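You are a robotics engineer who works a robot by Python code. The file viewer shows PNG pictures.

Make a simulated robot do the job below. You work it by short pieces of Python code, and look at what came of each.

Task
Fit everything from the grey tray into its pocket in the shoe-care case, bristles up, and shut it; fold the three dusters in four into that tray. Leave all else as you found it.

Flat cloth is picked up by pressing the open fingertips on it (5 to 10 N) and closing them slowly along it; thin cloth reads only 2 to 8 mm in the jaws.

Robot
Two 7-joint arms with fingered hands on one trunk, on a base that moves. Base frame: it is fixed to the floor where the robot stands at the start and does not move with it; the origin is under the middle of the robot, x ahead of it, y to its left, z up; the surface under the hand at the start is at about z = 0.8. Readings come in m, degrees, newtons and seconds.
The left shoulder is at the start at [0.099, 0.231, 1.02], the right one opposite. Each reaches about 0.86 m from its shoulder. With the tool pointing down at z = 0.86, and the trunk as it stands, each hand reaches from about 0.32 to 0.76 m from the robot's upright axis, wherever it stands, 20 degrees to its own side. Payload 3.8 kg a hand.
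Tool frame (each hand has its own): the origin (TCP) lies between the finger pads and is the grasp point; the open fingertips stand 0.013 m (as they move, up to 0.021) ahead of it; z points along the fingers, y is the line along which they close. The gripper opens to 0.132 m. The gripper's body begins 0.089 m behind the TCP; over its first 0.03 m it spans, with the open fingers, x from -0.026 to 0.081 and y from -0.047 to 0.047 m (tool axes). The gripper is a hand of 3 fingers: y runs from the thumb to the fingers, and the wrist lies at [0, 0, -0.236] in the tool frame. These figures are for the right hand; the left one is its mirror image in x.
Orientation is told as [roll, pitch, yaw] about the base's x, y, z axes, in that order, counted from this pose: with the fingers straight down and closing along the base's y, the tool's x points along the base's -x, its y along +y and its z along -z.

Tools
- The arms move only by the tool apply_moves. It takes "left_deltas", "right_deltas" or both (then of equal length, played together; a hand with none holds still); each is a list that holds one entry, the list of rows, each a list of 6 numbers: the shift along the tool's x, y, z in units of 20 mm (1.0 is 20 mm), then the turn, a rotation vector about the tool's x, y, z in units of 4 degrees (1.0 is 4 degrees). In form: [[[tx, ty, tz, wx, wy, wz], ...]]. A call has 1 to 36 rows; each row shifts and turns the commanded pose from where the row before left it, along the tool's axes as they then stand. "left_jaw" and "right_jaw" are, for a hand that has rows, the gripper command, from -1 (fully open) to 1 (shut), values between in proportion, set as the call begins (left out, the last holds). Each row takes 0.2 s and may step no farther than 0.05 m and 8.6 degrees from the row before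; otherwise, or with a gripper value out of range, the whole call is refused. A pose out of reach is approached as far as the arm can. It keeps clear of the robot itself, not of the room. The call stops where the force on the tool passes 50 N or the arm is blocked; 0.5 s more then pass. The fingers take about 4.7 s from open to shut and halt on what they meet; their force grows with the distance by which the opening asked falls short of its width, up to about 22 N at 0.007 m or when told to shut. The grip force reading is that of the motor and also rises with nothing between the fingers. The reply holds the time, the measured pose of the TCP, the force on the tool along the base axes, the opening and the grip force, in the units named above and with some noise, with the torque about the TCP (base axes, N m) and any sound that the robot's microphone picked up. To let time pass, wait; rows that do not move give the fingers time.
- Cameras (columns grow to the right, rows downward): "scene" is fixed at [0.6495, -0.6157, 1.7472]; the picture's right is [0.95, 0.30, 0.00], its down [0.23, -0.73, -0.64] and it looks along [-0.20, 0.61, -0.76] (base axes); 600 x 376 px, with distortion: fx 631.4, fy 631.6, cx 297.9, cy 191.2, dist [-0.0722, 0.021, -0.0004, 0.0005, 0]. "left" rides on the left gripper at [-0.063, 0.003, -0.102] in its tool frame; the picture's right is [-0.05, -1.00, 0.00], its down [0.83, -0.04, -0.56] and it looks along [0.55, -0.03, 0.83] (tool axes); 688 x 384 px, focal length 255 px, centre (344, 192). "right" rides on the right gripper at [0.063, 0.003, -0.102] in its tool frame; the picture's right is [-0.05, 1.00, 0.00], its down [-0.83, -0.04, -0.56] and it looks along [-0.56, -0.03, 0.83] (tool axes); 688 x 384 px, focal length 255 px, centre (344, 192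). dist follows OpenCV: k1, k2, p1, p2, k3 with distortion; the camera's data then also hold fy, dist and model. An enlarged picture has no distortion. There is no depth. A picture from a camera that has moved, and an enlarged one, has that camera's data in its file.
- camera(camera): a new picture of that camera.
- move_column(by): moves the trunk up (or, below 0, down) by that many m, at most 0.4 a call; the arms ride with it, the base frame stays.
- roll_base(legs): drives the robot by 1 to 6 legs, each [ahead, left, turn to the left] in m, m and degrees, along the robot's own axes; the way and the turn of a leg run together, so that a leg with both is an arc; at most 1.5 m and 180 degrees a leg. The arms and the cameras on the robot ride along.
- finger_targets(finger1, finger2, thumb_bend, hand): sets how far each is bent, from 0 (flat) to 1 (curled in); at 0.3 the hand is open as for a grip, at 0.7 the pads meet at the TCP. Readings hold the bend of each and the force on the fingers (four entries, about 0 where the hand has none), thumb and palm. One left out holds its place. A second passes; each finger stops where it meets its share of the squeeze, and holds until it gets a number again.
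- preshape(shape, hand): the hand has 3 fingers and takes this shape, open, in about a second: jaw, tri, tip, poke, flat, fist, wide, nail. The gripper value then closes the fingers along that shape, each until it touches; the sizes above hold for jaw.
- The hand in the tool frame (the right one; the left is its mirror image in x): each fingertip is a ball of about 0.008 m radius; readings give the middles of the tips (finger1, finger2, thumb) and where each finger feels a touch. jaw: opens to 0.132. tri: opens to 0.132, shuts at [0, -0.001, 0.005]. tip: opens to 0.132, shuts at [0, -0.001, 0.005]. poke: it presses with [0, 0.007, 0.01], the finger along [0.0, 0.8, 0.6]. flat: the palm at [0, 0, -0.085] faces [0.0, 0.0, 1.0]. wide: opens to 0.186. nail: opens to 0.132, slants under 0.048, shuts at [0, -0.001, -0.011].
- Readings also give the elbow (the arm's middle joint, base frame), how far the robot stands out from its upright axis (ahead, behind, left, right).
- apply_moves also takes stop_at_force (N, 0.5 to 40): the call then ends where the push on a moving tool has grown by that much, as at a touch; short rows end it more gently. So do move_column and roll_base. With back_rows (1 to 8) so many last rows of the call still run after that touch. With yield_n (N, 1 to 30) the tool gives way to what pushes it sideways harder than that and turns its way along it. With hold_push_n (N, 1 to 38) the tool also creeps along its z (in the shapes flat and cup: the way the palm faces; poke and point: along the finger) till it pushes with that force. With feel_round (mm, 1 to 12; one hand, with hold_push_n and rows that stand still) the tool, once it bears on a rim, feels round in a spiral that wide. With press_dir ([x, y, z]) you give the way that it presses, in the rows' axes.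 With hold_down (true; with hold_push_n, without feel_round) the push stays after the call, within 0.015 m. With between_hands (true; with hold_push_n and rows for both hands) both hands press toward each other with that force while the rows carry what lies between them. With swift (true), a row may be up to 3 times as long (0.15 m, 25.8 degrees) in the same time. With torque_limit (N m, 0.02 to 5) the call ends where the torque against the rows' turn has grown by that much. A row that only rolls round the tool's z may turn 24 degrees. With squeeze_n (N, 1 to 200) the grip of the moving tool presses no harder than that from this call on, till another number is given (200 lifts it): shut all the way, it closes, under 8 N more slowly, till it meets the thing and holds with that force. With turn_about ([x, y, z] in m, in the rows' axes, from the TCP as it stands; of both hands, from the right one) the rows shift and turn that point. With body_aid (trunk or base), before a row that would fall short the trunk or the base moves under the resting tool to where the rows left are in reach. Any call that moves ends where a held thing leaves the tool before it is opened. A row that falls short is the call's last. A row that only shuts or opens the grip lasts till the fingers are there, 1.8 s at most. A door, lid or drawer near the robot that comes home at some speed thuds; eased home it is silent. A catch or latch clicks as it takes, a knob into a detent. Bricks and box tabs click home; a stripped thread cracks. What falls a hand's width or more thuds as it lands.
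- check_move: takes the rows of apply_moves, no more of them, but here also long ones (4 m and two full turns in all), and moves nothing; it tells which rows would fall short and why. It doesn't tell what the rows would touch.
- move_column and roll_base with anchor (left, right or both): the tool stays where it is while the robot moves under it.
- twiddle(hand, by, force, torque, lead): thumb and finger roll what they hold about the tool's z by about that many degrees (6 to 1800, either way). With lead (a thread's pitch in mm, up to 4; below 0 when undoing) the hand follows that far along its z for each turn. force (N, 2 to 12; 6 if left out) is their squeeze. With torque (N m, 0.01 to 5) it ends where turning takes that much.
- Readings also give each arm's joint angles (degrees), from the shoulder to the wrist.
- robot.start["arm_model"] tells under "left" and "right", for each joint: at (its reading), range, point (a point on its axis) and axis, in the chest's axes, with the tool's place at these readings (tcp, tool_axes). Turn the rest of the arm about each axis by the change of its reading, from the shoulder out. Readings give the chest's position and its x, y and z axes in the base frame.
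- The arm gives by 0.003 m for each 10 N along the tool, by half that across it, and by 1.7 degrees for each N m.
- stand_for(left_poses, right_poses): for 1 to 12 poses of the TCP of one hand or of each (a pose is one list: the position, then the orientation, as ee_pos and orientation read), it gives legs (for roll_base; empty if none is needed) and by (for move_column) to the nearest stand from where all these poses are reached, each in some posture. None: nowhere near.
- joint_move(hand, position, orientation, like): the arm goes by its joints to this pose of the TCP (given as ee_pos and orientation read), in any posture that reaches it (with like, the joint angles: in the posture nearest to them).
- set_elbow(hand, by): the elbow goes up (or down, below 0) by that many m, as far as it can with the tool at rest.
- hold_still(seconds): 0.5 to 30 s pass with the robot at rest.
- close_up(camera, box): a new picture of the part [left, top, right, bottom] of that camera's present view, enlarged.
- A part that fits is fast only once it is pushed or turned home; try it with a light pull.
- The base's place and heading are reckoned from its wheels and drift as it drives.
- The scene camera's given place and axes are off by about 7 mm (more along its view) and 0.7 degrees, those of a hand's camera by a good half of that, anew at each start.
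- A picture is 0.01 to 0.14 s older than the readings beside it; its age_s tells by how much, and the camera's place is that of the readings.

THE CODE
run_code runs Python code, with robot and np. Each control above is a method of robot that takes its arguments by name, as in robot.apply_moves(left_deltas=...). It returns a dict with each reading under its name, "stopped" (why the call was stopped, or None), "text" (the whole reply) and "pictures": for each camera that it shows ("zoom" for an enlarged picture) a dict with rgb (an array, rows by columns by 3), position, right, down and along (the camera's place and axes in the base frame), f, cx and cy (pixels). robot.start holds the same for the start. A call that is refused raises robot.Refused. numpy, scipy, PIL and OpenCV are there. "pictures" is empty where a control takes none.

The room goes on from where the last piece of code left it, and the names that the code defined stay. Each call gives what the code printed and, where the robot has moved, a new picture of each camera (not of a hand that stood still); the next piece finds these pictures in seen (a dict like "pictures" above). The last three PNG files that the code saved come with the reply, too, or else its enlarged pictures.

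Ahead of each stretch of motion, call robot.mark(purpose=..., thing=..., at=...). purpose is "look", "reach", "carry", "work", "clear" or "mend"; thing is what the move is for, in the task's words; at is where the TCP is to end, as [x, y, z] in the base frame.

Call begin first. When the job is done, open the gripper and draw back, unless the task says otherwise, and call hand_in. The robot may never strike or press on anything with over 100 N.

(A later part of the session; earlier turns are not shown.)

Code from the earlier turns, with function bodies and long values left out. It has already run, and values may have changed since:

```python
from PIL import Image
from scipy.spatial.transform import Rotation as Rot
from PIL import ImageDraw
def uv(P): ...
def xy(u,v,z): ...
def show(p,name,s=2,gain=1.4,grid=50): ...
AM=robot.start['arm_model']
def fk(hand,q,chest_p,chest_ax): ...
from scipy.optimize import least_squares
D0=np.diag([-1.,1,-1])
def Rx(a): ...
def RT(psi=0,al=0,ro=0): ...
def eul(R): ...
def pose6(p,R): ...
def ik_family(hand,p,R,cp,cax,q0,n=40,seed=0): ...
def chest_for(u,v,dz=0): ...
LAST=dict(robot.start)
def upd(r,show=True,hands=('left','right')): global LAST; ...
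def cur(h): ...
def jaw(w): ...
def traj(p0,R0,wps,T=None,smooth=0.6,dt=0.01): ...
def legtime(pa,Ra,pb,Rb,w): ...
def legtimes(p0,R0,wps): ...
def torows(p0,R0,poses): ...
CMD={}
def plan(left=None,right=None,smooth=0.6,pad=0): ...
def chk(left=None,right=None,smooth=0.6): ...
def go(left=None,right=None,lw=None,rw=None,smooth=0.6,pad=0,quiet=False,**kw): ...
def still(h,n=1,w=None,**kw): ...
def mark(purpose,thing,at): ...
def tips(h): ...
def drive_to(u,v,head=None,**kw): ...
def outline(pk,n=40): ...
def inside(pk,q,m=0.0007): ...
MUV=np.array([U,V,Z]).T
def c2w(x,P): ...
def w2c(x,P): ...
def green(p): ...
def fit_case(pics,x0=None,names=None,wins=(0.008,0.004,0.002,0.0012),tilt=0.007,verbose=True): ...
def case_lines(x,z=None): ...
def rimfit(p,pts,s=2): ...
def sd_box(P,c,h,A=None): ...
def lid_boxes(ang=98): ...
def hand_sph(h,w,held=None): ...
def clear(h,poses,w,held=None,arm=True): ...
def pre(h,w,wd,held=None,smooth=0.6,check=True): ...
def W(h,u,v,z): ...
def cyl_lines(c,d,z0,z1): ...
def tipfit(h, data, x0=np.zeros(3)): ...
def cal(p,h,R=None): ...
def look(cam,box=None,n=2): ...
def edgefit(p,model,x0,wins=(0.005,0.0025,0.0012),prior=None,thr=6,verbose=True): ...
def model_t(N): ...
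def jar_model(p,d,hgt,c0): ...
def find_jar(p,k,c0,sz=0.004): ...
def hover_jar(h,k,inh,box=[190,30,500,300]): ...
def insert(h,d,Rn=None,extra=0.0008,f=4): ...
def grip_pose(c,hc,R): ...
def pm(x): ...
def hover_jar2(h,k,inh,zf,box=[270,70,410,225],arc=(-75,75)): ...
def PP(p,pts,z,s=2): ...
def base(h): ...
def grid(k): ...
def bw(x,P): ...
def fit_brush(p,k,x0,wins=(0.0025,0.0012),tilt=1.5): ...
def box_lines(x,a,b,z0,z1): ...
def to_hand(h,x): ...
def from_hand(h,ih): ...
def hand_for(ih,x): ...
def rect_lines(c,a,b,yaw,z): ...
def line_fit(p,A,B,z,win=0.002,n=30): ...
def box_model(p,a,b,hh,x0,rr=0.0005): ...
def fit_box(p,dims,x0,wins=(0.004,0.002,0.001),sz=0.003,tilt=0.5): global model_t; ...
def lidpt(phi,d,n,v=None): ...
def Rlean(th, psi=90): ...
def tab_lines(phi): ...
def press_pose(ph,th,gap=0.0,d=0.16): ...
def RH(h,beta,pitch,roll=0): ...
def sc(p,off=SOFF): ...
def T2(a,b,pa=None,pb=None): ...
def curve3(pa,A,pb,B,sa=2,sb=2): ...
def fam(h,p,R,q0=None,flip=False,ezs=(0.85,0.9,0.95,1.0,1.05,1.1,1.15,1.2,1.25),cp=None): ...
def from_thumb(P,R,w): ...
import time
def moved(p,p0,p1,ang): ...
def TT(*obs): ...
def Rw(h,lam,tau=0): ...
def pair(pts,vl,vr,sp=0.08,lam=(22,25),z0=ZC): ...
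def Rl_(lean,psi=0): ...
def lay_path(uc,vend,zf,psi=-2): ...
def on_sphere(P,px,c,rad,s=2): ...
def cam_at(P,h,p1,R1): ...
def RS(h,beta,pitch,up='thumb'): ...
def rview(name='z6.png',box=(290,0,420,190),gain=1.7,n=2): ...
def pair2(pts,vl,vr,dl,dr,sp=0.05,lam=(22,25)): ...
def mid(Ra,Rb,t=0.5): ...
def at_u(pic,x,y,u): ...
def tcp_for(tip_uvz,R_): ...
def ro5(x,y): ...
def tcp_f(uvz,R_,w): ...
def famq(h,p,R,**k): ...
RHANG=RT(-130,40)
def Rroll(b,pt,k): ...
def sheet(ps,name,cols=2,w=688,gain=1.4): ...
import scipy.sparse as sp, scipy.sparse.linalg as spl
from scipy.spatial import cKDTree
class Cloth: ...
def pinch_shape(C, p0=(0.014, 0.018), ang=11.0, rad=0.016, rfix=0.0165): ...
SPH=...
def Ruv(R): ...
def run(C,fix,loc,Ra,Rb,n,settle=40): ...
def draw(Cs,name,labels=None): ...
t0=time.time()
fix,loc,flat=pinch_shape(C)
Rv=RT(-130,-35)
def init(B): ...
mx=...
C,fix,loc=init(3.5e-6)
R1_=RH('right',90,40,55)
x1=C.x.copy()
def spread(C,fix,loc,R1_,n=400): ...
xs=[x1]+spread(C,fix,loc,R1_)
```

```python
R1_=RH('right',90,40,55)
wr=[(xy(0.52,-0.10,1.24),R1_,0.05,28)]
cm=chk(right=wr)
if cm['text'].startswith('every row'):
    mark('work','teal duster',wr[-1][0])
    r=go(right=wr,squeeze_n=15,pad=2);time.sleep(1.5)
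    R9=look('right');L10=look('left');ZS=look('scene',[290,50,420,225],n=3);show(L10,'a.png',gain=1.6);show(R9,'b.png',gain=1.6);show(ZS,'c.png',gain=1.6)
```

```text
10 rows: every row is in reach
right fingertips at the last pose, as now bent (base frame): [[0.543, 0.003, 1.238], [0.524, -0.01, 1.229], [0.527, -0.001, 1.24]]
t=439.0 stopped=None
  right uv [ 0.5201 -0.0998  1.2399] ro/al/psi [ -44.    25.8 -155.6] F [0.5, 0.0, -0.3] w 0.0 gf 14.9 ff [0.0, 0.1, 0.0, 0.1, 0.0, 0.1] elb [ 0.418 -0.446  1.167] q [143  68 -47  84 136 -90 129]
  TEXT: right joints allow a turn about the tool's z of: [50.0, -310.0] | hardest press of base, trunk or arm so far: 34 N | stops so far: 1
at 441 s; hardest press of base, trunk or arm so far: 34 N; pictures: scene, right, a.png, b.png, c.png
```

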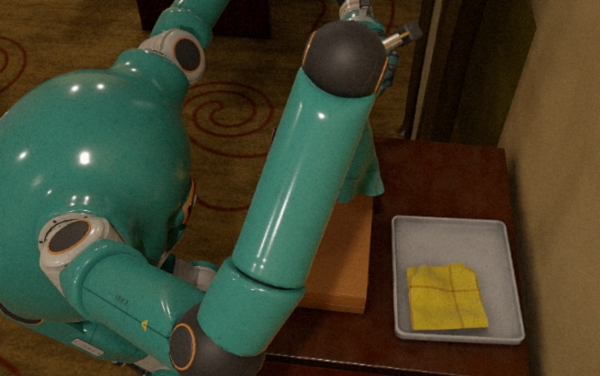

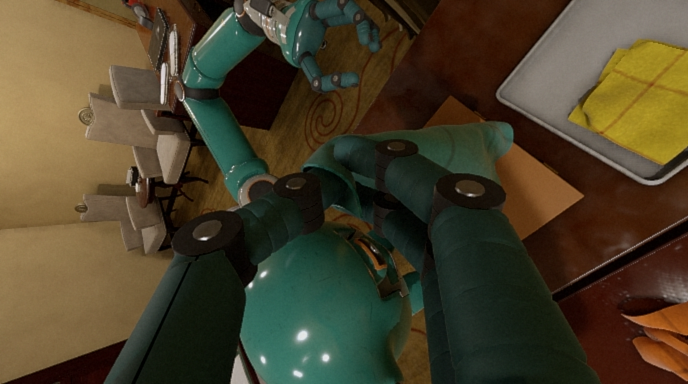

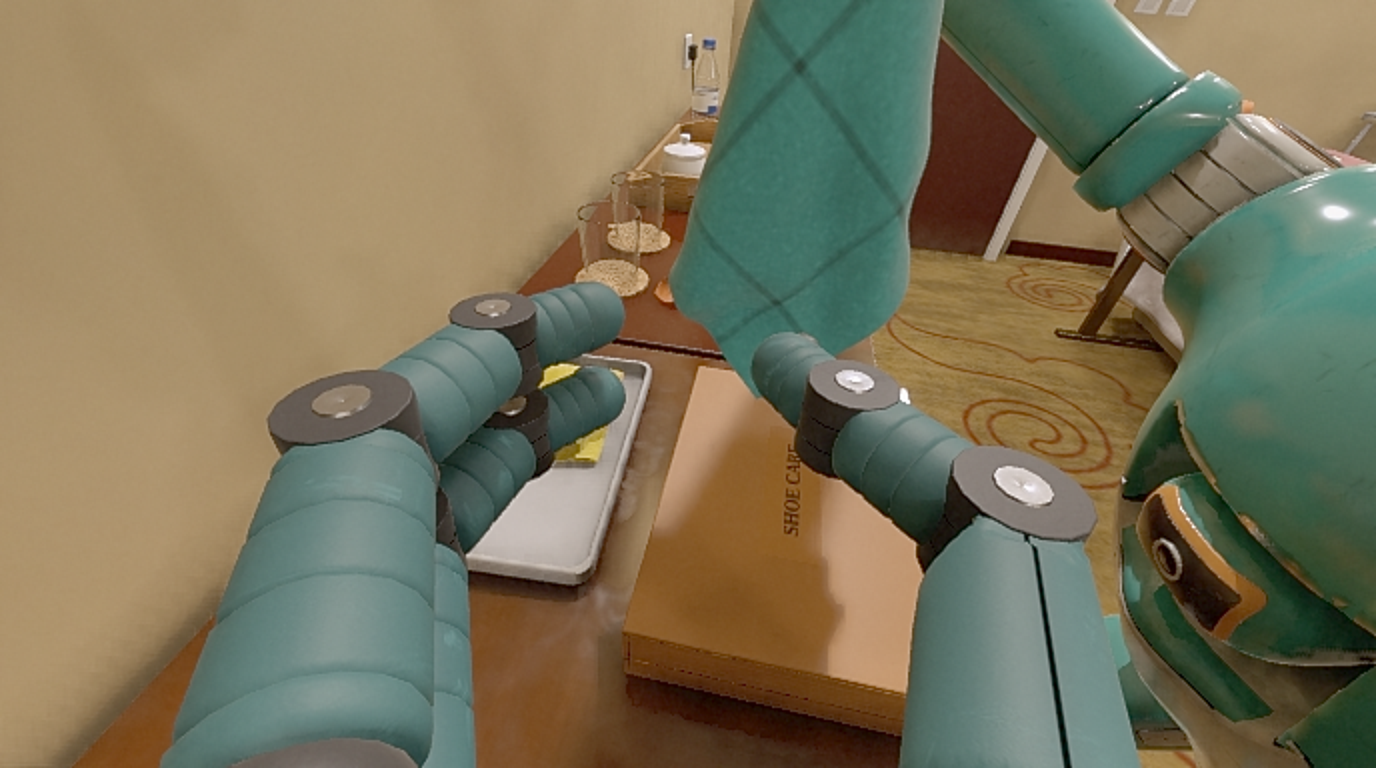

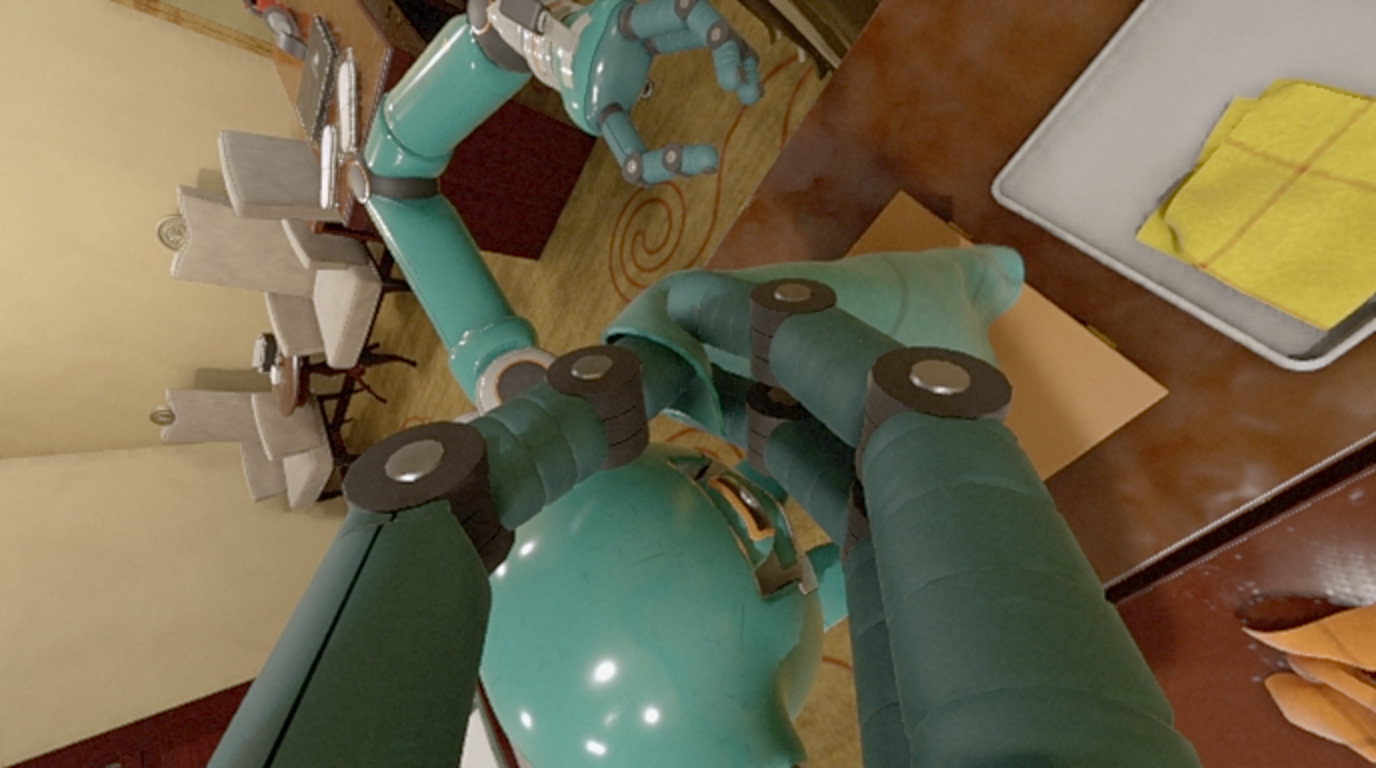

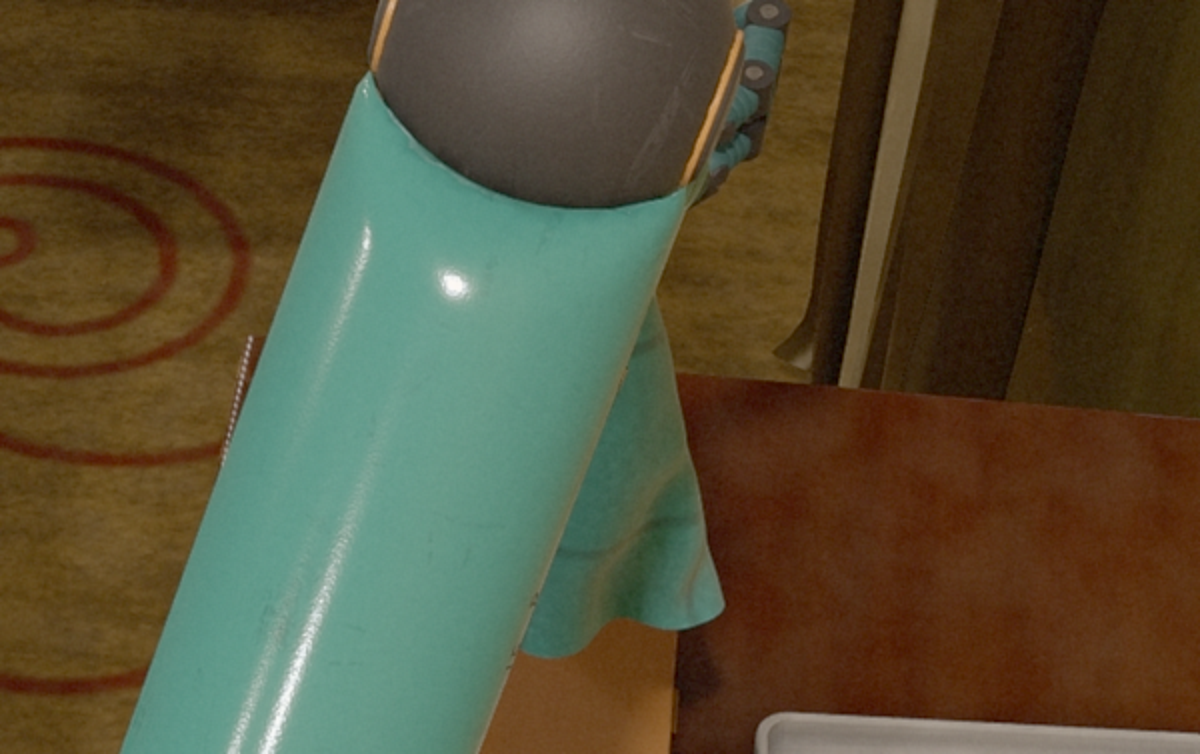

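```python
def init2(B,rad=0.011):
    C=Cloth(B=B);fix,loc,flat=pinch_shape(C,rad=rad)
    Rv=RT(-130,-35);C.x=flat@Ruv(Rv).T;C.x+=(-0.02*((C.uvm[:,0]-C.uvm[:,1])/0.235)**2)[:,None]*Ruv(Rv)[:,1]
    run(C,fix,loc,Rv,Rv,1,150);run(C,fix,loc,Rv,RHANG,100,250);return C,fix,loc
C,fix,loc=init2(3e-6);xs=[C.x.copy()];lab=['first'];x0=C.x.copy()
run(C,fix,loc,RHANG,R1_,150,250);xs.append(C.x.copy());lab.append('now')
C.x=x0.copy();Rp=RHANG;ST={}
for b,pt,ro in ((40,45,-60),(30,45,-90),(30,45,-135),(30,45,-180)):
    Rn=RH('right',b,pt,ro);mx=run(C,fix,loc,Rp,Rn,120,250);Rp=Rn;xs.append(C.x.copy());lab.append(str((b,pt,ro)));ST[(b,pt,ro)]=C.x.copy()
draw(xs[:3],'a.png',lab[:3]);draw(xs[3:],'b.png',lab[3:])
```

```text
at 441 s; hardest press of base, trunk or arm so far: 34 N; pictures: a.png, b.png
```

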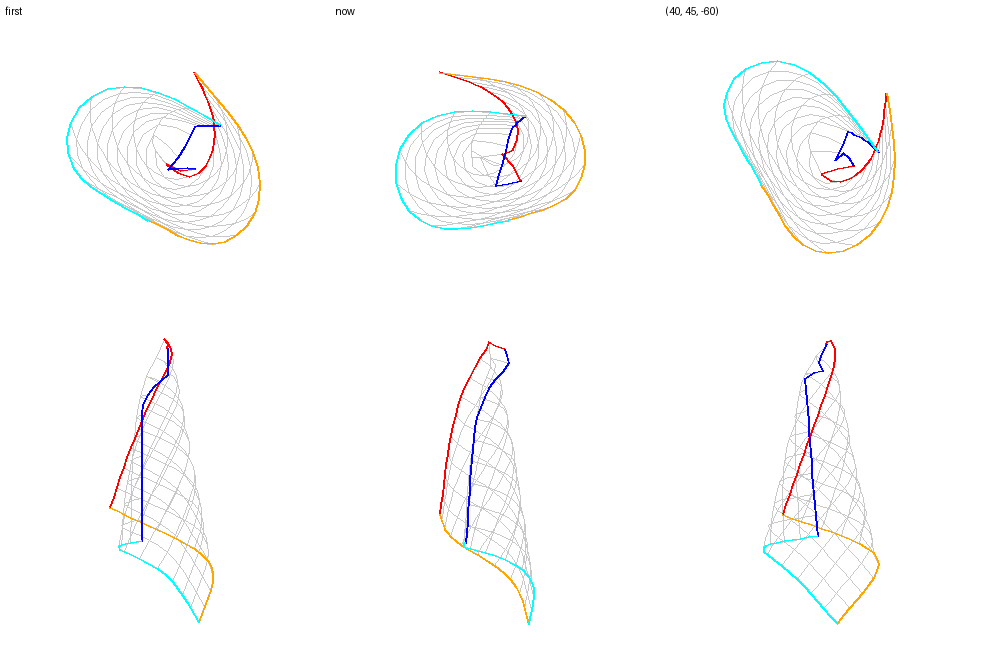

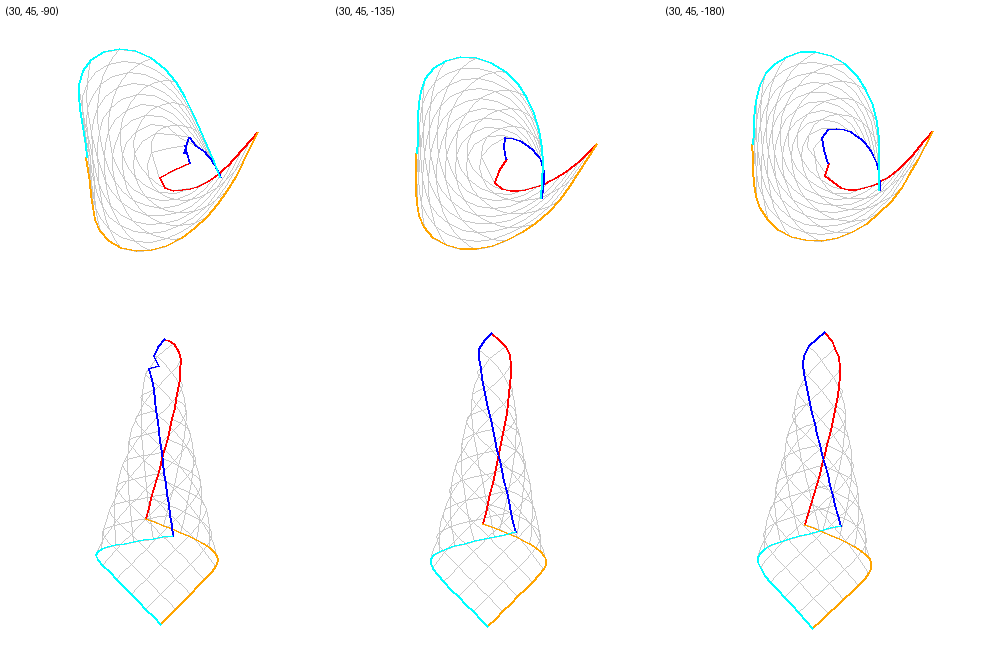

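```python
q_now=np.array(LAST['right_joint angles']);print(q_now)
def flipq(q): q=np.array(q,float).copy();q[4]=(q[4]+360)%360-180;q[5]=-q[5];q[6]=(q[6]+360)%360-180;return q
for pos,b,pt,ro in (((0.53,-0.11,1.22),90,55,180),((0.53,-0.11,1.22),90,45,180),((0.53,-0.11,1.22),70,50,150),((0.53,-0.11,1.22),80,50,90),((0.568,-0.133,1.11),90,65,0),((0.515,-0.133,0.89),90,65,0)):
    print(pos,b,pt,ro);print(famq('right',xy(*pos),RH('right',b,pt,ro),q0=flipq(q_now),ezs=(1.05,1.1,1.15,1.2,1.25)),end='')
print('near-singular')
for pos,b,pt in (((0.56,-0.12,1.24),55,-15),((0.56,-0.12,1.24),55,0),((0.58,-0.14,1.22),50,-10),((0.58,-0.14,1.22),50,5),((0.62,-0.14,1.22),45,0)):
    print(pos,b,pt);print(famq('right',xy(*pos),RH('right',b,pt,40),q0=q_now,ezs=(1.0,1.05,1.1,1.15,1.2)),end='')
```

```text
[143.   68.5 -47.4  83.6 135.7 -89.8 129. ]
(0.53, -0.11, 1.22) 90 55 180
    [139  53 -28  76 -63 115  81] [ 0.46 -0.38  1.15]
    [152  65 -59  77 -46 101  70] [ 0.41 -0.42  1.2 ]
    [170  68 -90  77 -31  92  59] [ 0.37 -0.43  1.24]
(0.53, -0.11, 1.22) 90 45 180
    [129  48 -10  82 -70 115  86] [ 0.48 -0.37  1.11]
    [138  65 -39  83 -51  97  76] [ 0.44 -0.43  1.15]
    [157  73 -73  83 -35  86  64] [ 0.38 -0.46  1.2 ]
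    [170  74 -93  84 -25  82  56] [ 0.35 -0.46  1.23]
(0.53, -0.11, 1.22) 70 50 150
    [133  51 -16  89 -76 115  74] [ 0.47 -0.38  1.13]
    [137  60 -29  89 -67 105  71] [ 0.45 -0.41  1.15]
    [155  72 -62  90 -51  89  61] [ 0.39 -0.45  1.2 ]
    [170  75 -85  90 -42  81  54] [ 0.35 -0.46  1.23]
(0.53, -0.11, 1.22) 80 50 90
    [133  50 -16  84 -72 115   4] [ 0.47 -0.37  1.13]
    [138  60 -31  85 -62 105   0] [ 0.45 -0.41  1.15]
    [155  71 -64  85 -45  90 -11] [ 0.39 -0.45  1.2 ]
    [170  74 -88  86 -35  83 -19] [ 0.35 -0.45  1.23]
(0.568, -0.133, 1.11) 90 65 0
    [ 127   57  -33   86  -67  114 -105] [ 0.47 -0.41  1.1 ]
    [ 139   66  -57   87  -55  101 -113] [ 0.43 -0.44  1.15]
    [ 157   70  -85   87  -44   90 -121] [ 0.4  -0.44  1.2 ]
    [ 170   69 -106   87  -35   84 -129] [ 0.37 -0.44  1.23]
(0.515, -0.133, 0.89) 90 65 0
    [ 111   77  -56  124  -70   75 -105] [ 0.41 -0.51  1.05]
    [ 128   81  -78  124  -64   65 -110] [ 0.4  -0.51  1.1 ]
    [ 148   81 -103  124  -58   56 -116] [ 0.38 -0.5   1.15]
    [ 166   76 -126  124  -49   47 -124] [ 0.37 -0.47  1.2 ]
near-singular
(0.56, -0.12, 1.24) 55 -15
    [ 86  71  -2 132  63 -39 172] [ 0.4  -0.52  0.97]
(0.56, -0.12, 1.24) 55 0
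    [ 98  66   0 125  81 -62 160] [ 0.43 -0.49  1.  ]
    [101  83 -13 126  87 -44 163] [ 0.37 -0.54  1.05]
    [116  95 -36 126  93 -30 163] [ 0.32 -0.56  1.1 ]
    [170 101 -98 128  97 -17 160] [ 0.28 -0.56  1.15]
(0.58, -0.14, 1.22) 50 -10
    [ 83  77  -2 132  65 -40 172] [ 0.37 -0.54  0.99]
(0.58, -0.14, 1.22) 50 5
    [ 97  67   1 124  80 -68 160] [ 0.42 -0.5   1.  ]
    [100  84 -12 125  87 -50 162] [ 0.37 -0.54  1.05]
    [116  96 -36 126  93 -35 162] [ 0.32 -0.56  1.1 ]
    [170 101 -99 127  96 -23 161] [ 0.28 -0.56  1.15]
(0.62, -0.14, 1.22) 45 0
    [ 95  70  -6 124  70 -58 164] [ 0.42 -0.51  1.  ]
    [101  83 -20 124  72 -44 170] [ 0.37 -0.54  1.05]
at 441 s; hardest press of base, trunk or arm so far: 34 N; pictures: none, as the robot has not moved
```

```python
def ik(h,p,R,q0,ez):
    cp=LAST['chest position'];cax=LAST['chest axes'];lo,hi=np.array(AM[h]['range']).T
    def res(q):
        pp,RR,pts=fk(h,q,cp,cax);return np.r_[(pp-p)*100,Rot.from_matrix(RR.T@R).as_rotvec()*20,(pts[3][2]-ez)*2]
    s=least_squares(res,np.clip(q0,lo+1,hi-1),bounds=(lo,hi),max_nfev=200);return s.x
def jpath(qa,qb,n=11,pr=True):
    out=[]
    for t in np.linspace(0,1,n):
        pp,RR,pts=fk('right',qa+(qb-qa)*t,LAST['chest position'],LAST['chest axes']);out.append((pp,RR))
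        if pr: print('  ',round(t,1),np.round(uv(pp),3),'z',np.round(uv(RR[:,2]),2),'x',np.round(uv(RR[:,0]),2))
    return out
Rp=RH('right',90,50,180);pp_=xy(0.53,-0.11,1.22)
qb=ik('right',pp_,Rp,[145,62,-45,80,-50,100,73],1.17);print(np.round(qb))
qa=ik('right',xy(0.58,-0.13,1.24),RH('right',60,10,0),[116,90,-36,120,93,-40,123],1.12);print(np.round(qa))
jpath(qa,qb);print('direct');jpath(q_now,qb);
```

```text
[143.  64. -46.  80. -50. 100.  74.]
[130.  93. -50. 114. 120. -40.  95.]
   0.0 [ 0.58 -0.13  1.24] z [ 0.49  0.85 -0.17] x [0.09 0.15 0.98]
   0.1 [ 0.607 -0.136  1.326] z [0.57 0.81 0.14] x [-0.3   0.05  0.95]
   0.2 [ 0.597 -0.143  1.407] z [0.49 0.76 0.42] x [-0.66  0.01  0.76]
   0.3 [ 0.558 -0.144  1.465] z [0.3  0.73 0.61] x [-0.9   0.01  0.43]
   0.4 [ 0.504 -0.135  1.491] z [0.04 0.74 0.67] x [-1.    0.03  0.03]
   0.5 [ 0.453 -0.118  1.482] z [-0.21  0.79  0.58] x [-0.93  0.02 -0.36]
   0.6 [ 0.42  -0.096  1.444] z [-0.37  0.85  0.36] x [-0.74 -0.04 -0.67]
   0.7 [ 0.413 -0.077  1.385] z [-0.43  0.9   0.07] x [-0.48 -0.16 -0.86]
   0.8 [ 0.435 -0.069  1.321] z [-0.36  0.9  -0.25] x [-0.23 -0.34 -0.91]
   0.9 [ 0.478 -0.079  1.263] z [-0.2   0.82 -0.54] x [-0.05 -0.56 -0.83]
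   1.0 [ 0.53 -0.11  1.22] z [ 0.    0.64 -0.77] x [ 0.   -0.77 -0.64]
direct
   0.0 [ 0.52  -0.099  1.24 ] z [-0.    0.76 -0.65] x [0.82 0.37 0.44]
   0.1 [ 0.61  -0.08   1.298] z [ 0.37  0.83 -0.4 ] x [0.64 0.08 0.76]
   0.2 [ 0.668 -0.091  1.382] z [ 0.62  0.78 -0.05] x [ 0.24 -0.13  0.96]
   0.3 [ 0.678 -0.113  1.472] z [0.65 0.68 0.33] x [-0.26 -0.2   0.94]
   0.4 [ 0.638 -0.127  1.544] z [0.48 0.61 0.62] x [-0.71 -0.14  0.69]
   0.5 [ 0.568 -0.121  1.575] z [0.18 0.63 0.75] x [-0.97 -0.02  0.25]
   0.6 [ 0.496 -0.095  1.555] z [-0.13  0.73  0.67] x [-0.97  0.06 -0.25]
   0.7 [ 0.45  -0.063  1.489] z [-0.33  0.86  0.38] x [-0.74  0.01 -0.67]
   0.8 [ 0.445 -0.044  1.394] z [-0.35  0.94 -0.02] x [-0.42 -0.18 -0.89]
   0.9 [ 0.479 -0.057  1.297] z [-0.21  0.87 -0.44] x [-0.13 -0.47 -0.87]
   1.0 [ 0.53 -0.11  1.22] z [ 0.    0.64 -0.77] x [ 0.   -0.77 -0.64]
at 441 s; hardest press of base, trunk or arm so far: 34 N; pictures: none, as the robot has not moved
```

```python
Rp=RH('right',90,50,180);pp_=xy(0.53,-0.11,1.20)
qb=ik('right',pp_,Rp,[145,62,-45,80,-50,100,73],1.17);print(np.round(qb))
for pos,b,pt,ez in (((0.58,-0.13,1.13),58,0,1.08),((0.58,-0.13,1.13),58,10,1.10),((0.58,-0.13,1.13),58,10,1.15),((0.58,-0.13,1.15),65,15,1.12)):
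    qa=ik('right',xy(*pos),RH('right',b,pt,0),[116,90,-36,120,93,-40,123],ez);print(pos,b,pt,np.round(qa))
    o=jpath(qa,qb,pr=False);A=o[0][0];Bv=o[-1][0]
    d=[np.linalg.norm(p_-(A+np.clip((p_-A)@(Bv-A)/((Bv-A)@(Bv-A)),0,1)*(Bv-A))) for p_,_ in o];print('   dev',round(max(d),3),'max z dir',round(max(R_[2,2] for _,R_ in o),2))
jpath(qa,qb);
```

```text
[144.  68. -53.  84. -46.  95.  72.]
(0.58, -0.13, 1.13) 58 0 [ 96. 102. -39. 133.  89.  -8. 115.]
   dev 0.139 max z dir 0.47
(0.58, -0.13, 1.13) 58 10 [118. 102. -55. 130. 110. -21.  99.]
   dev 0.185 max z dir 0.5
(0.58, -0.13, 1.13) 58 10 [ 170.  103. -114.  130.  119.  -14.   89.]
   dev 0.189 max z dir 0.39
(0.58, -0.13, 1.15) 65 15 [137.  99. -73. 120. 136. -31.  74.]
   dev 0.229 max z dir 0.57
   0.0 [ 0.58 -0.13  1.15] z [ 0.41  0.88 -0.26] x [0.11 0.23 0.97]
   0.1 [ 0.623 -0.133  1.226] z [ 0.55  0.83 -0.02] x [-0.26  0.19  0.95]
   0.2 [ 0.627 -0.133  1.309] z [0.54 0.8  0.26] x [-0.62  0.17  0.77]
   0.3 [ 0.596 -0.128  1.379] z [0.39 0.79 0.47] x [-0.88  0.16  0.45]
   0.4 [ 0.543 -0.116  1.42 ] z [0.14 0.81 0.57] x [-0.99  0.13  0.06]
   0.5 [ 0.486 -0.099  1.425] z [-0.12  0.85  0.52] x [-0.94  0.07 -0.33]
   0.6 [ 0.443 -0.081  1.397] z [-0.32  0.89  0.33] x [-0.76 -0.03 -0.65]
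   0.7 [ 0.426 -0.069  1.346] z [-0.41  0.91  0.04] x [-0.5  -0.18 -0.85]
   0.8 [ 0.439 -0.066  1.288] z [-0.36  0.89 -0.27] x [-0.24 -0.37 -0.9 ]
   0.9 [ 0.478 -0.079  1.236] z [-0.21  0.8  -0.56] x [-0.06 -0.58 -0.81]
   1.0 [ 0.53 -0.11  1.2 ] z [ 0.    0.64 -0.77] x [ 0.   -0.77 -0.64]
at 441 s; hardest press of base, trunk or arm so far: 34 N; pictures: none, as the robot has not moved
```

```python
for pos,b,pt in (((0.56,-0.13,1.16),58,-5),((0.56,-0.13,1.16),52,-5),((0.56,-0.15,1.16),52,0),((0.56,-0.15,1.16),48,0)):
    for ez in (1.05,1.1,1.15):
        qa=ik('right',xy(*pos),RH('right',b,pt,0),[116,90,-36,120,93,-40,123],ez);print(pos,b,pt,ez,np.round(qa))
for pos,b,pt in (((0.56,-0.13,1.17),60,15),((0.55,-0.12,1.18),70,25)):
    qb=ik('right',xy(*pos),RH('right',b,pt,180),[125,90,-60,120,-60,30,85],1.11);print(pos,b,pt,np.round(qb))
    qa=ik('right',xy(0.56,-0.14,1.16),RH('right',54,-3,0),[116,90,-36,120,93,-40,123],1.11);print(np.round(qa));jpath(qa,qb,n=6)
```

```text
(0.56, -0.13, 1.16) 58 -5 1.05 [ 75.  97. -12. 135.  76. -13. 129.]
(0.56, -0.13, 1.16) 58 -5 1.1 [109. 106. -51. 136.  35.  -4. 172.]
(0.56, -0.13, 1.16) 58 -5 1.15 [110. 106. -52. 136.  35.  -4. 172.]
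(0.56, -0.13, 1.16) 52 -5 1.05 [ 78.  96. -12. 139.  53. -22. 152.]
(0.56, -0.13, 1.16) 52 -5 1.1 [ 96. 104. -34. 140.  36. -16. 172.]
(0.56, -0.13, 1.16) 52 -5 1.15 [ 97. 104. -34. 140.  36. -15. 172.]
(0.56, -0.15, 1.16) 52 0 1.05 [ 68.  98.   2. 135.  80. -24. 129.]
(0.56, -0.15, 1.16) 52 0 1.1 [ 79. 109. -15. 136.  76. -12. 137.]
(0.56, -0.15, 1.16) 52 0 1.15 [ 170.  110. -110.  138.   68.  -12.  139.]
(0.56, -0.15, 1.16) 48 0 1.05 [ 72.  97.  -0. 138.  69. -30. 140.]
(0.56, -0.15, 1.16) 48 0 1.1 [ 89. 108. -22. 139.  61. -19. 153.]
(0.56, -0.15, 1.16) 48 0 1.15 [ 170.  110. -109.  141.   52.  -17.  157.]
(0.56, -0.13, 1.17) 60 15 [124.  99. -51. 124. -61.  36.  96.]
[ 158.  109. -101.  139.   40.   -7.  166.]
   0.0 [ 0.56 -0.14  1.16] z [0.59 0.81 0.05] x [-0.03 -0.04  1.  ]
   0.2 [ 0.537 -0.12   1.194] z [0.46 0.88 0.12] x [-0.58  0.2   0.79]
   0.4 [ 0.515 -0.104  1.201] z [0.34 0.94 0.08] x [-0.91  0.31  0.26]
   0.6 [ 0.508 -0.098  1.191] z [ 0.29  0.96 -0.04] x [-0.9   0.26 -0.35]
   0.8 [ 0.523 -0.106  1.176] z [ 0.34  0.93 -0.17] x [-0.58  0.06 -0.81]
   1.0 [ 0.56 -0.13  1.17] z [ 0.48  0.84 -0.26] x [-0.13 -0.22 -0.97]
(0.55, -0.12, 1.18) 70 25 [125.  89. -43. 112. -52.  57.  86.]
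[ 158.  109. -101.  139.   40.   -7.  166.]
   0.0 [ 0.56 -0.14  1.16] z [0.59 0.81 0.05] x [-0.03 -0.04  1.  ]
   0.2 [ 0.528 -0.108  1.207] z [0.39 0.91 0.13] x [-0.62  0.16  0.77]
   0.4 [ 0.496 -0.086  1.219] z [0.2  0.98 0.05] x [-0.96  0.19  0.21]
   0.6 [ 0.485 -0.079  1.208] z [ 0.11  0.99 -0.11] x [-0.91  0.06 -0.4 ]
   0.8 [ 0.504 -0.09   1.19 ] z [ 0.15  0.94 -0.29] x [-0.57 -0.16 -0.81]
   1.0 [ 0.55 -0.12  1.18] z [ 0.31  0.85 -0.42] x [-0.14 -0.4  -0.91]
at 441 s; hardest press of base, trunk or arm so far: 34 N; pictures: none, as the robot has not moved
```

```python
wr=[(xy(0.565,-0.13,1.17),RH('right',58,0,-30),0.06,36)]
cm=chk(right=wr)
if cm['text'].startswith('every row'):
    mark('work','teal duster',wr[-1][0])
    r=go(right=wr,squeeze_n=15)
    qa=np.array(LAST['right_joint angles'])
    for pos,b,pt in (((0.55,-0.12,1.19),70,25),((0.54,-0.115,1.20),80,40)):
        qb=ik('right',xy(*pos),RH('right',b,pt,180),[125,90,-60,120,-60,30,85],uv(LAST['right_elbow'])[2]+0.02);print(pos,b,pt,np.round(qb));jpath(qa,qb,n=6)
    R9=look('right');L10=look('left');ZS=look('scene',[300,70,430,245],n=3);show(L10,'a.png',gain=1.6);show(R9,'b.png',gain=1.6);show(ZS,'c.png',gain=1.6)
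```

```text
15 rows: every row is in reach
right fingertips at the last pose, as now bent (base frame): [[0.582, -0.021, 1.185], [0.591, -0.026, 1.163], [0.578, -0.022, 1.169]]
t=444.0 stopped=None
  right uv [ 0.5648 -0.1295  1.1705] ro/al/psi [ 90.5  60.  -31.6] F [0.5, 0.1, 0.2] w 0.0 gf 14.9 ff [0.0, 0.0, 0.0, 0.0, 0.1, 0.0] elb [ 0.289 -0.575  1.087] q [ 99 102 -33 132  98 -14  82]
  TEXT: right joints allow a turn about the tool's z of: [90.0, -250.0] | hardest press of base, trunk or arm so far: 34 N | stops so far: 1
(0.55, -0.12, 1.19) 70 25 [123.  86. -39. 110. -54.  60.  88.]
   0.0 [ 0.565 -0.129  1.169] z [0.53 0.85 0.  ] x [-0.43  0.26  0.87]
   0.2 [ 0.548 -0.128  1.266] z [0.41 0.86 0.32] x [-0.85  0.24  0.47]
   0.4 [ 0.493 -0.115  1.308] z [0.14 0.91 0.39] x [-0.97  0.2  -0.11]
   0.6 [ 0.456 -0.097  1.286] z [-0.05  0.98  0.2 ] x [-0.78  0.09 -0.62]
   0.8 [ 0.475 -0.091  1.231] z [ 0.01  0.99 -0.14] x [-0.43 -0.13 -0.9 ]
   1.0 [ 0.55 -0.12  1.19] z [ 0.31  0.85 -0.42] x [-0.14 -0.4  -0.91]
(0.54, -0.115, 1.2) 80 40 [126.  66. -26.  94. -60.  93.  88.]
   0.0 [ 0.565 -0.129  1.169] z [0.53 0.85 0.  ] x [-0.43  0.26  0.87]
   0.2 [ 0.525 -0.126  1.312] z [0.27 0.85 0.45] x [-0.92  0.09  0.39]
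   0.4 [ 0.437 -0.12   1.357] z [-0.17  0.86  0.48] x [-0.96 -0.03 -0.28]
   0.6 [ 0.394 -0.103  1.313] z [-0.4   0.9   0.13] x [-0.62 -0.17 -0.76]
   0.8 [ 0.439 -0.092  1.241] z [-0.26  0.91 -0.32] x [-0.24 -0.38 -0.89]
   1.0 [ 0.54  -0.115  1.2  ] z [ 0.13  0.75 -0.64] x [-0.11 -0.63 -0.77]
at 445 s; hardest press of base, trunk or arm so far: 34 N; pictures: scene, right, a.png, b.png, c.png
```

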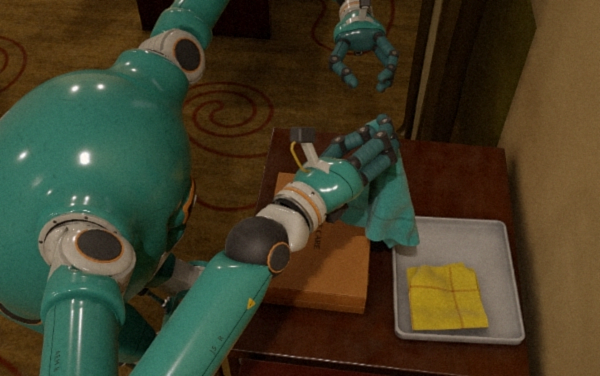

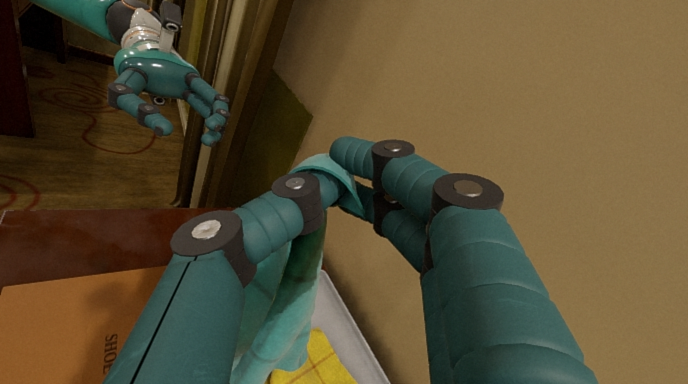

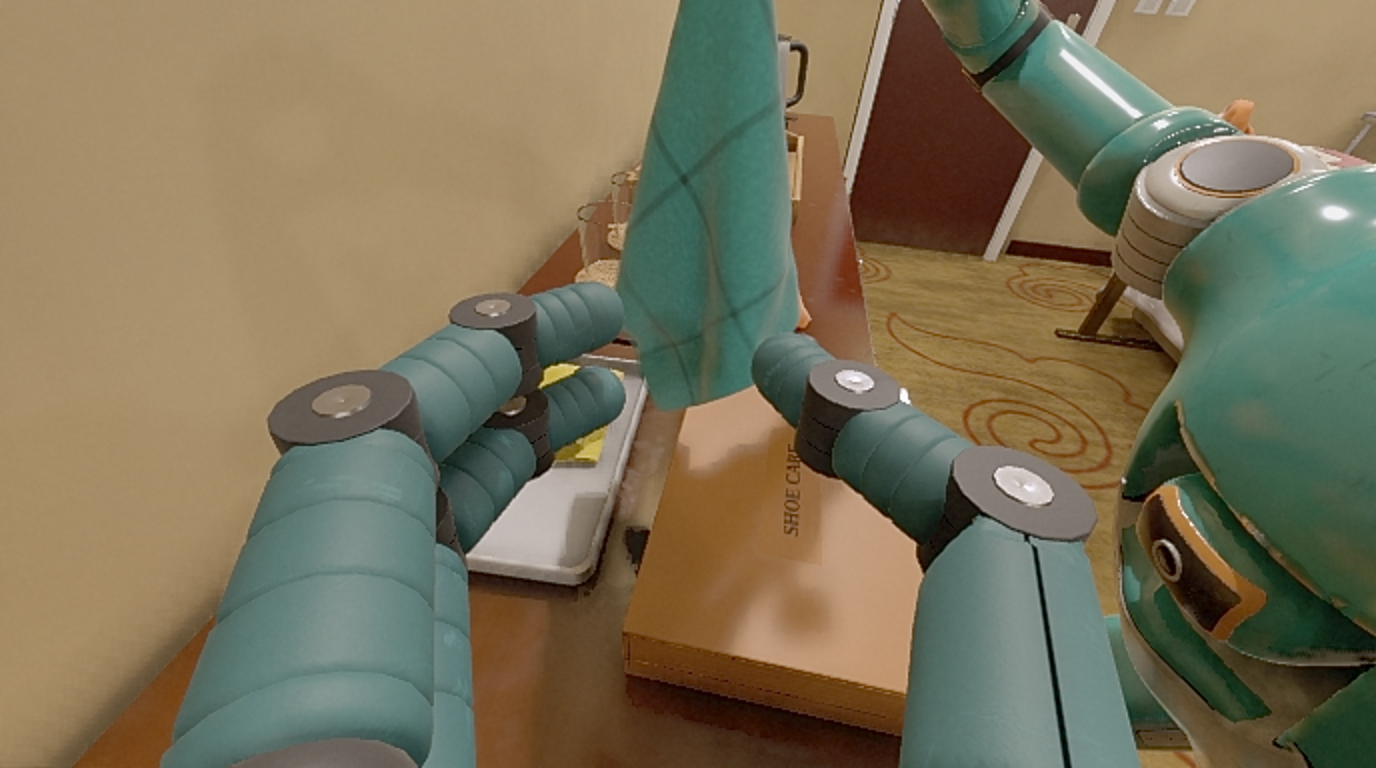

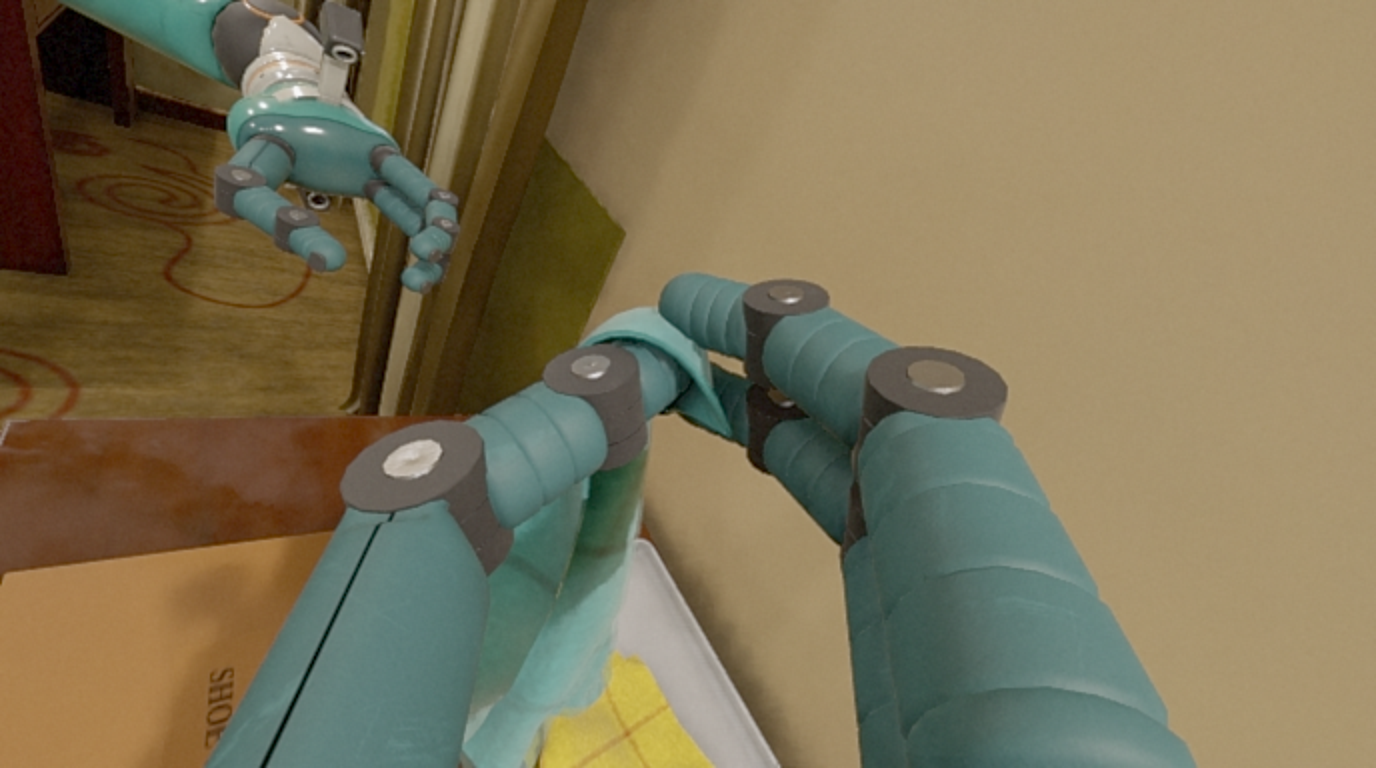

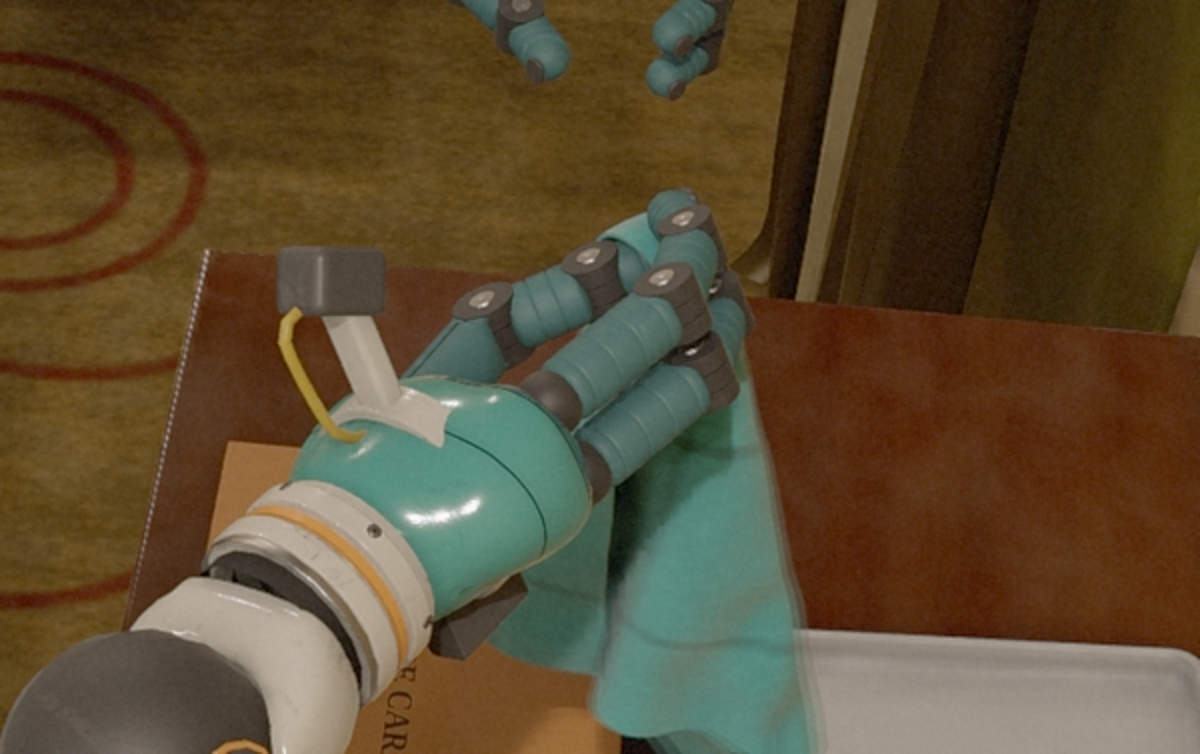

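```python
Rf=RH('right',66,22,180);pf=xy(0.55,-0.12,1.21)
qb=ik('right',pf,Rf,[125,90,-60,120,-60,30,85],1.11);print(np.round(qb));jpath(qa,qb,n=6)
def rpy(R): return Rot.from_matrix(R@D0.T).as_euler('xyz',degrees=True)
print(rpy(cur('right')[1]),LAST['right_orientation'])
if np.abs(rpy(cur('right')[1])-np.array(LAST['right_orientation'])).max()<1:
    r=robot.joint_move(hand='right',position=[float(x) for x in pf],orientation=[float(x) for x in rpy(Rf)],like=[float(x) for x in qb])
    CMD.pop('right',None);upd(r,True,('right',));time.sleep(2)
    R9=look('right');L10=look('left');ZS=look('scene',[300,70,430,245],n=3);show(L10,'a.png',gain=1.6);show(R9,'b.png',gain=1.6);show(ZS,'c.png',gain=1.6)
```

```text
[124.  87. -38. 112. -58.  58.  95.]
   0.0 [ 0.565 -0.129  1.169] z [0.53 0.85 0.  ] x [-0.43  0.26  0.87]
   0.2 [ 0.545 -0.127  1.268] z [0.41 0.86 0.32] x [-0.85  0.24  0.47]
   0.4 [ 0.487 -0.113  1.311] z [0.14 0.91 0.39] x [-0.98  0.19 -0.11]
   0.6 [ 0.45  -0.095  1.289] z [-0.04  0.98  0.19] x [-0.78  0.09 -0.62]
   0.8 [ 0.472 -0.09   1.239] z [ 0.05  0.99 -0.14] x [-0.43 -0.1  -0.89]
   1.0 [ 0.55 -0.12  1.21] z [ 0.38  0.85 -0.37] x [-0.15 -0.34 -0.93]
[ 90.5  60.  -21.2] [90.5, 60.0, -21.2]
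Traceback (most recent call last):
  File "code237", line 6, in <module>
    r=robot.joint_move(hand='right',position=[float(x) for x in pf],orientation=[float(x) for x in rpy(Rf)],like=[float(x) for x in qb])
Refused: it found no way there; nothing moved
at 447 s; hardest press of base, trunk or arm so far: 34 N; pictures: scene
```

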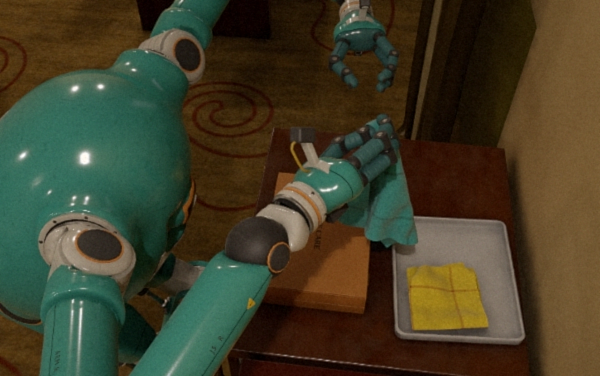

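```python
ZR=look('right',[180,190,400,384],n=3);ZS=look('scene',[320,150,440,260],n=4);show(ZR,'b.png',gain=1.6);show(ZS,'c.png',gain=1.6)
for b,pt,ro in ((58,3,180),(58,8,180),(58,3,-150),(60,12,180)):
    qb=ik('right',xy(0.565,-0.13,1.18),RH('right',b,pt,ro),[105,100,-40,130,-60,20,85],1.09);print(b,pt,ro,np.round(qb));jpath(qa,qb,n=5)
```

```text
58 3 180 [104. 101. -35. 129. -75.  21. 107.]
   0.0 [ 0.565 -0.129  1.169] z [0.53 0.85 0.  ] x [-0.43  0.26  0.87]
   0.2 [ 0.561 -0.133  1.224] z [0.51 0.83 0.21] x [-0.83  0.41  0.38]
   0.5 [ 0.53  -0.119  1.237] z [0.38 0.89 0.24] x [-0.86  0.44 -0.28]
   0.8 [ 0.523 -0.11   1.208] z [0.35 0.93 0.09] x [-0.52  0.27 -0.81]
   1.0 [ 0.565 -0.13   1.18 ] z [ 0.53  0.85 -0.05] x [-0.03 -0.04 -1.  ]
58 8 180 [107.  98. -34. 127. -71.  30. 105.]
   0.0 [ 0.565 -0.129  1.169] z [0.53 0.85 0.  ] x [-0.43  0.26  0.87]
   0.2 [ 0.552 -0.129  1.237] z [0.47 0.85 0.24] x [-0.85  0.37  0.37]
   0.5 [ 0.511 -0.111  1.25 ] z [0.29 0.92 0.25] x [-0.88  0.36 -0.3 ]
   0.8 [ 0.507 -0.102  1.21 ] z [0.28 0.96 0.04] x [-0.54  0.19 -0.82]
   1.0 [ 0.565 -0.13   1.18 ] z [ 0.52  0.84 -0.14] x [-0.07 -0.12 -0.99]
58 3 -150 [104. 101. -35. 130. -75.  21. 137.]
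   0.0 [ 0.565 -0.129  1.169] z [0.53 0.85 0.  ] x [-0.43  0.26  0.87]
   0.2 [ 0.561 -0.133  1.224] z [0.51 0.83 0.21] x [-0.79  0.36  0.5 ]
   0.5 [ 0.53  -0.119  1.237] z [0.38 0.89 0.24] x [-0.92  0.4  -0.03]
   0.8 [ 0.523 -0.11   1.207] z [0.35 0.93 0.09] x [-0.78  0.34 -0.52]
   1.0 [ 0.565 -0.13   1.18 ] z [ 0.53  0.85 -0.05] x [-0.45  0.23 -0.86]
60 12 180 [110.  96. -34. 123. -65.  37.  99.]
   0.0 [ 0.565 -0.129  1.169] z [0.53 0.85 0.  ] x [-0.43  0.26  0.87]
   0.2 [ 0.548 -0.128  1.247] z [0.44 0.86 0.27] x [-0.87  0.34  0.36]
   0.5 [ 0.502 -0.109  1.262] z [0.23 0.93 0.27] x [-0.9   0.31 -0.31]
   0.8 [ 0.498 -0.099  1.217] z [0.21 0.98 0.02] x [-0.55  0.13 -0.83]
   1.0 [ 0.565 -0.13   1.18 ] z [ 0.49  0.85 -0.21] x [-0.1  -0.18 -0.98]
at 447 s; hardest press of base, trunk or arm so far: 34 N; pictures: b.png, c.png
```

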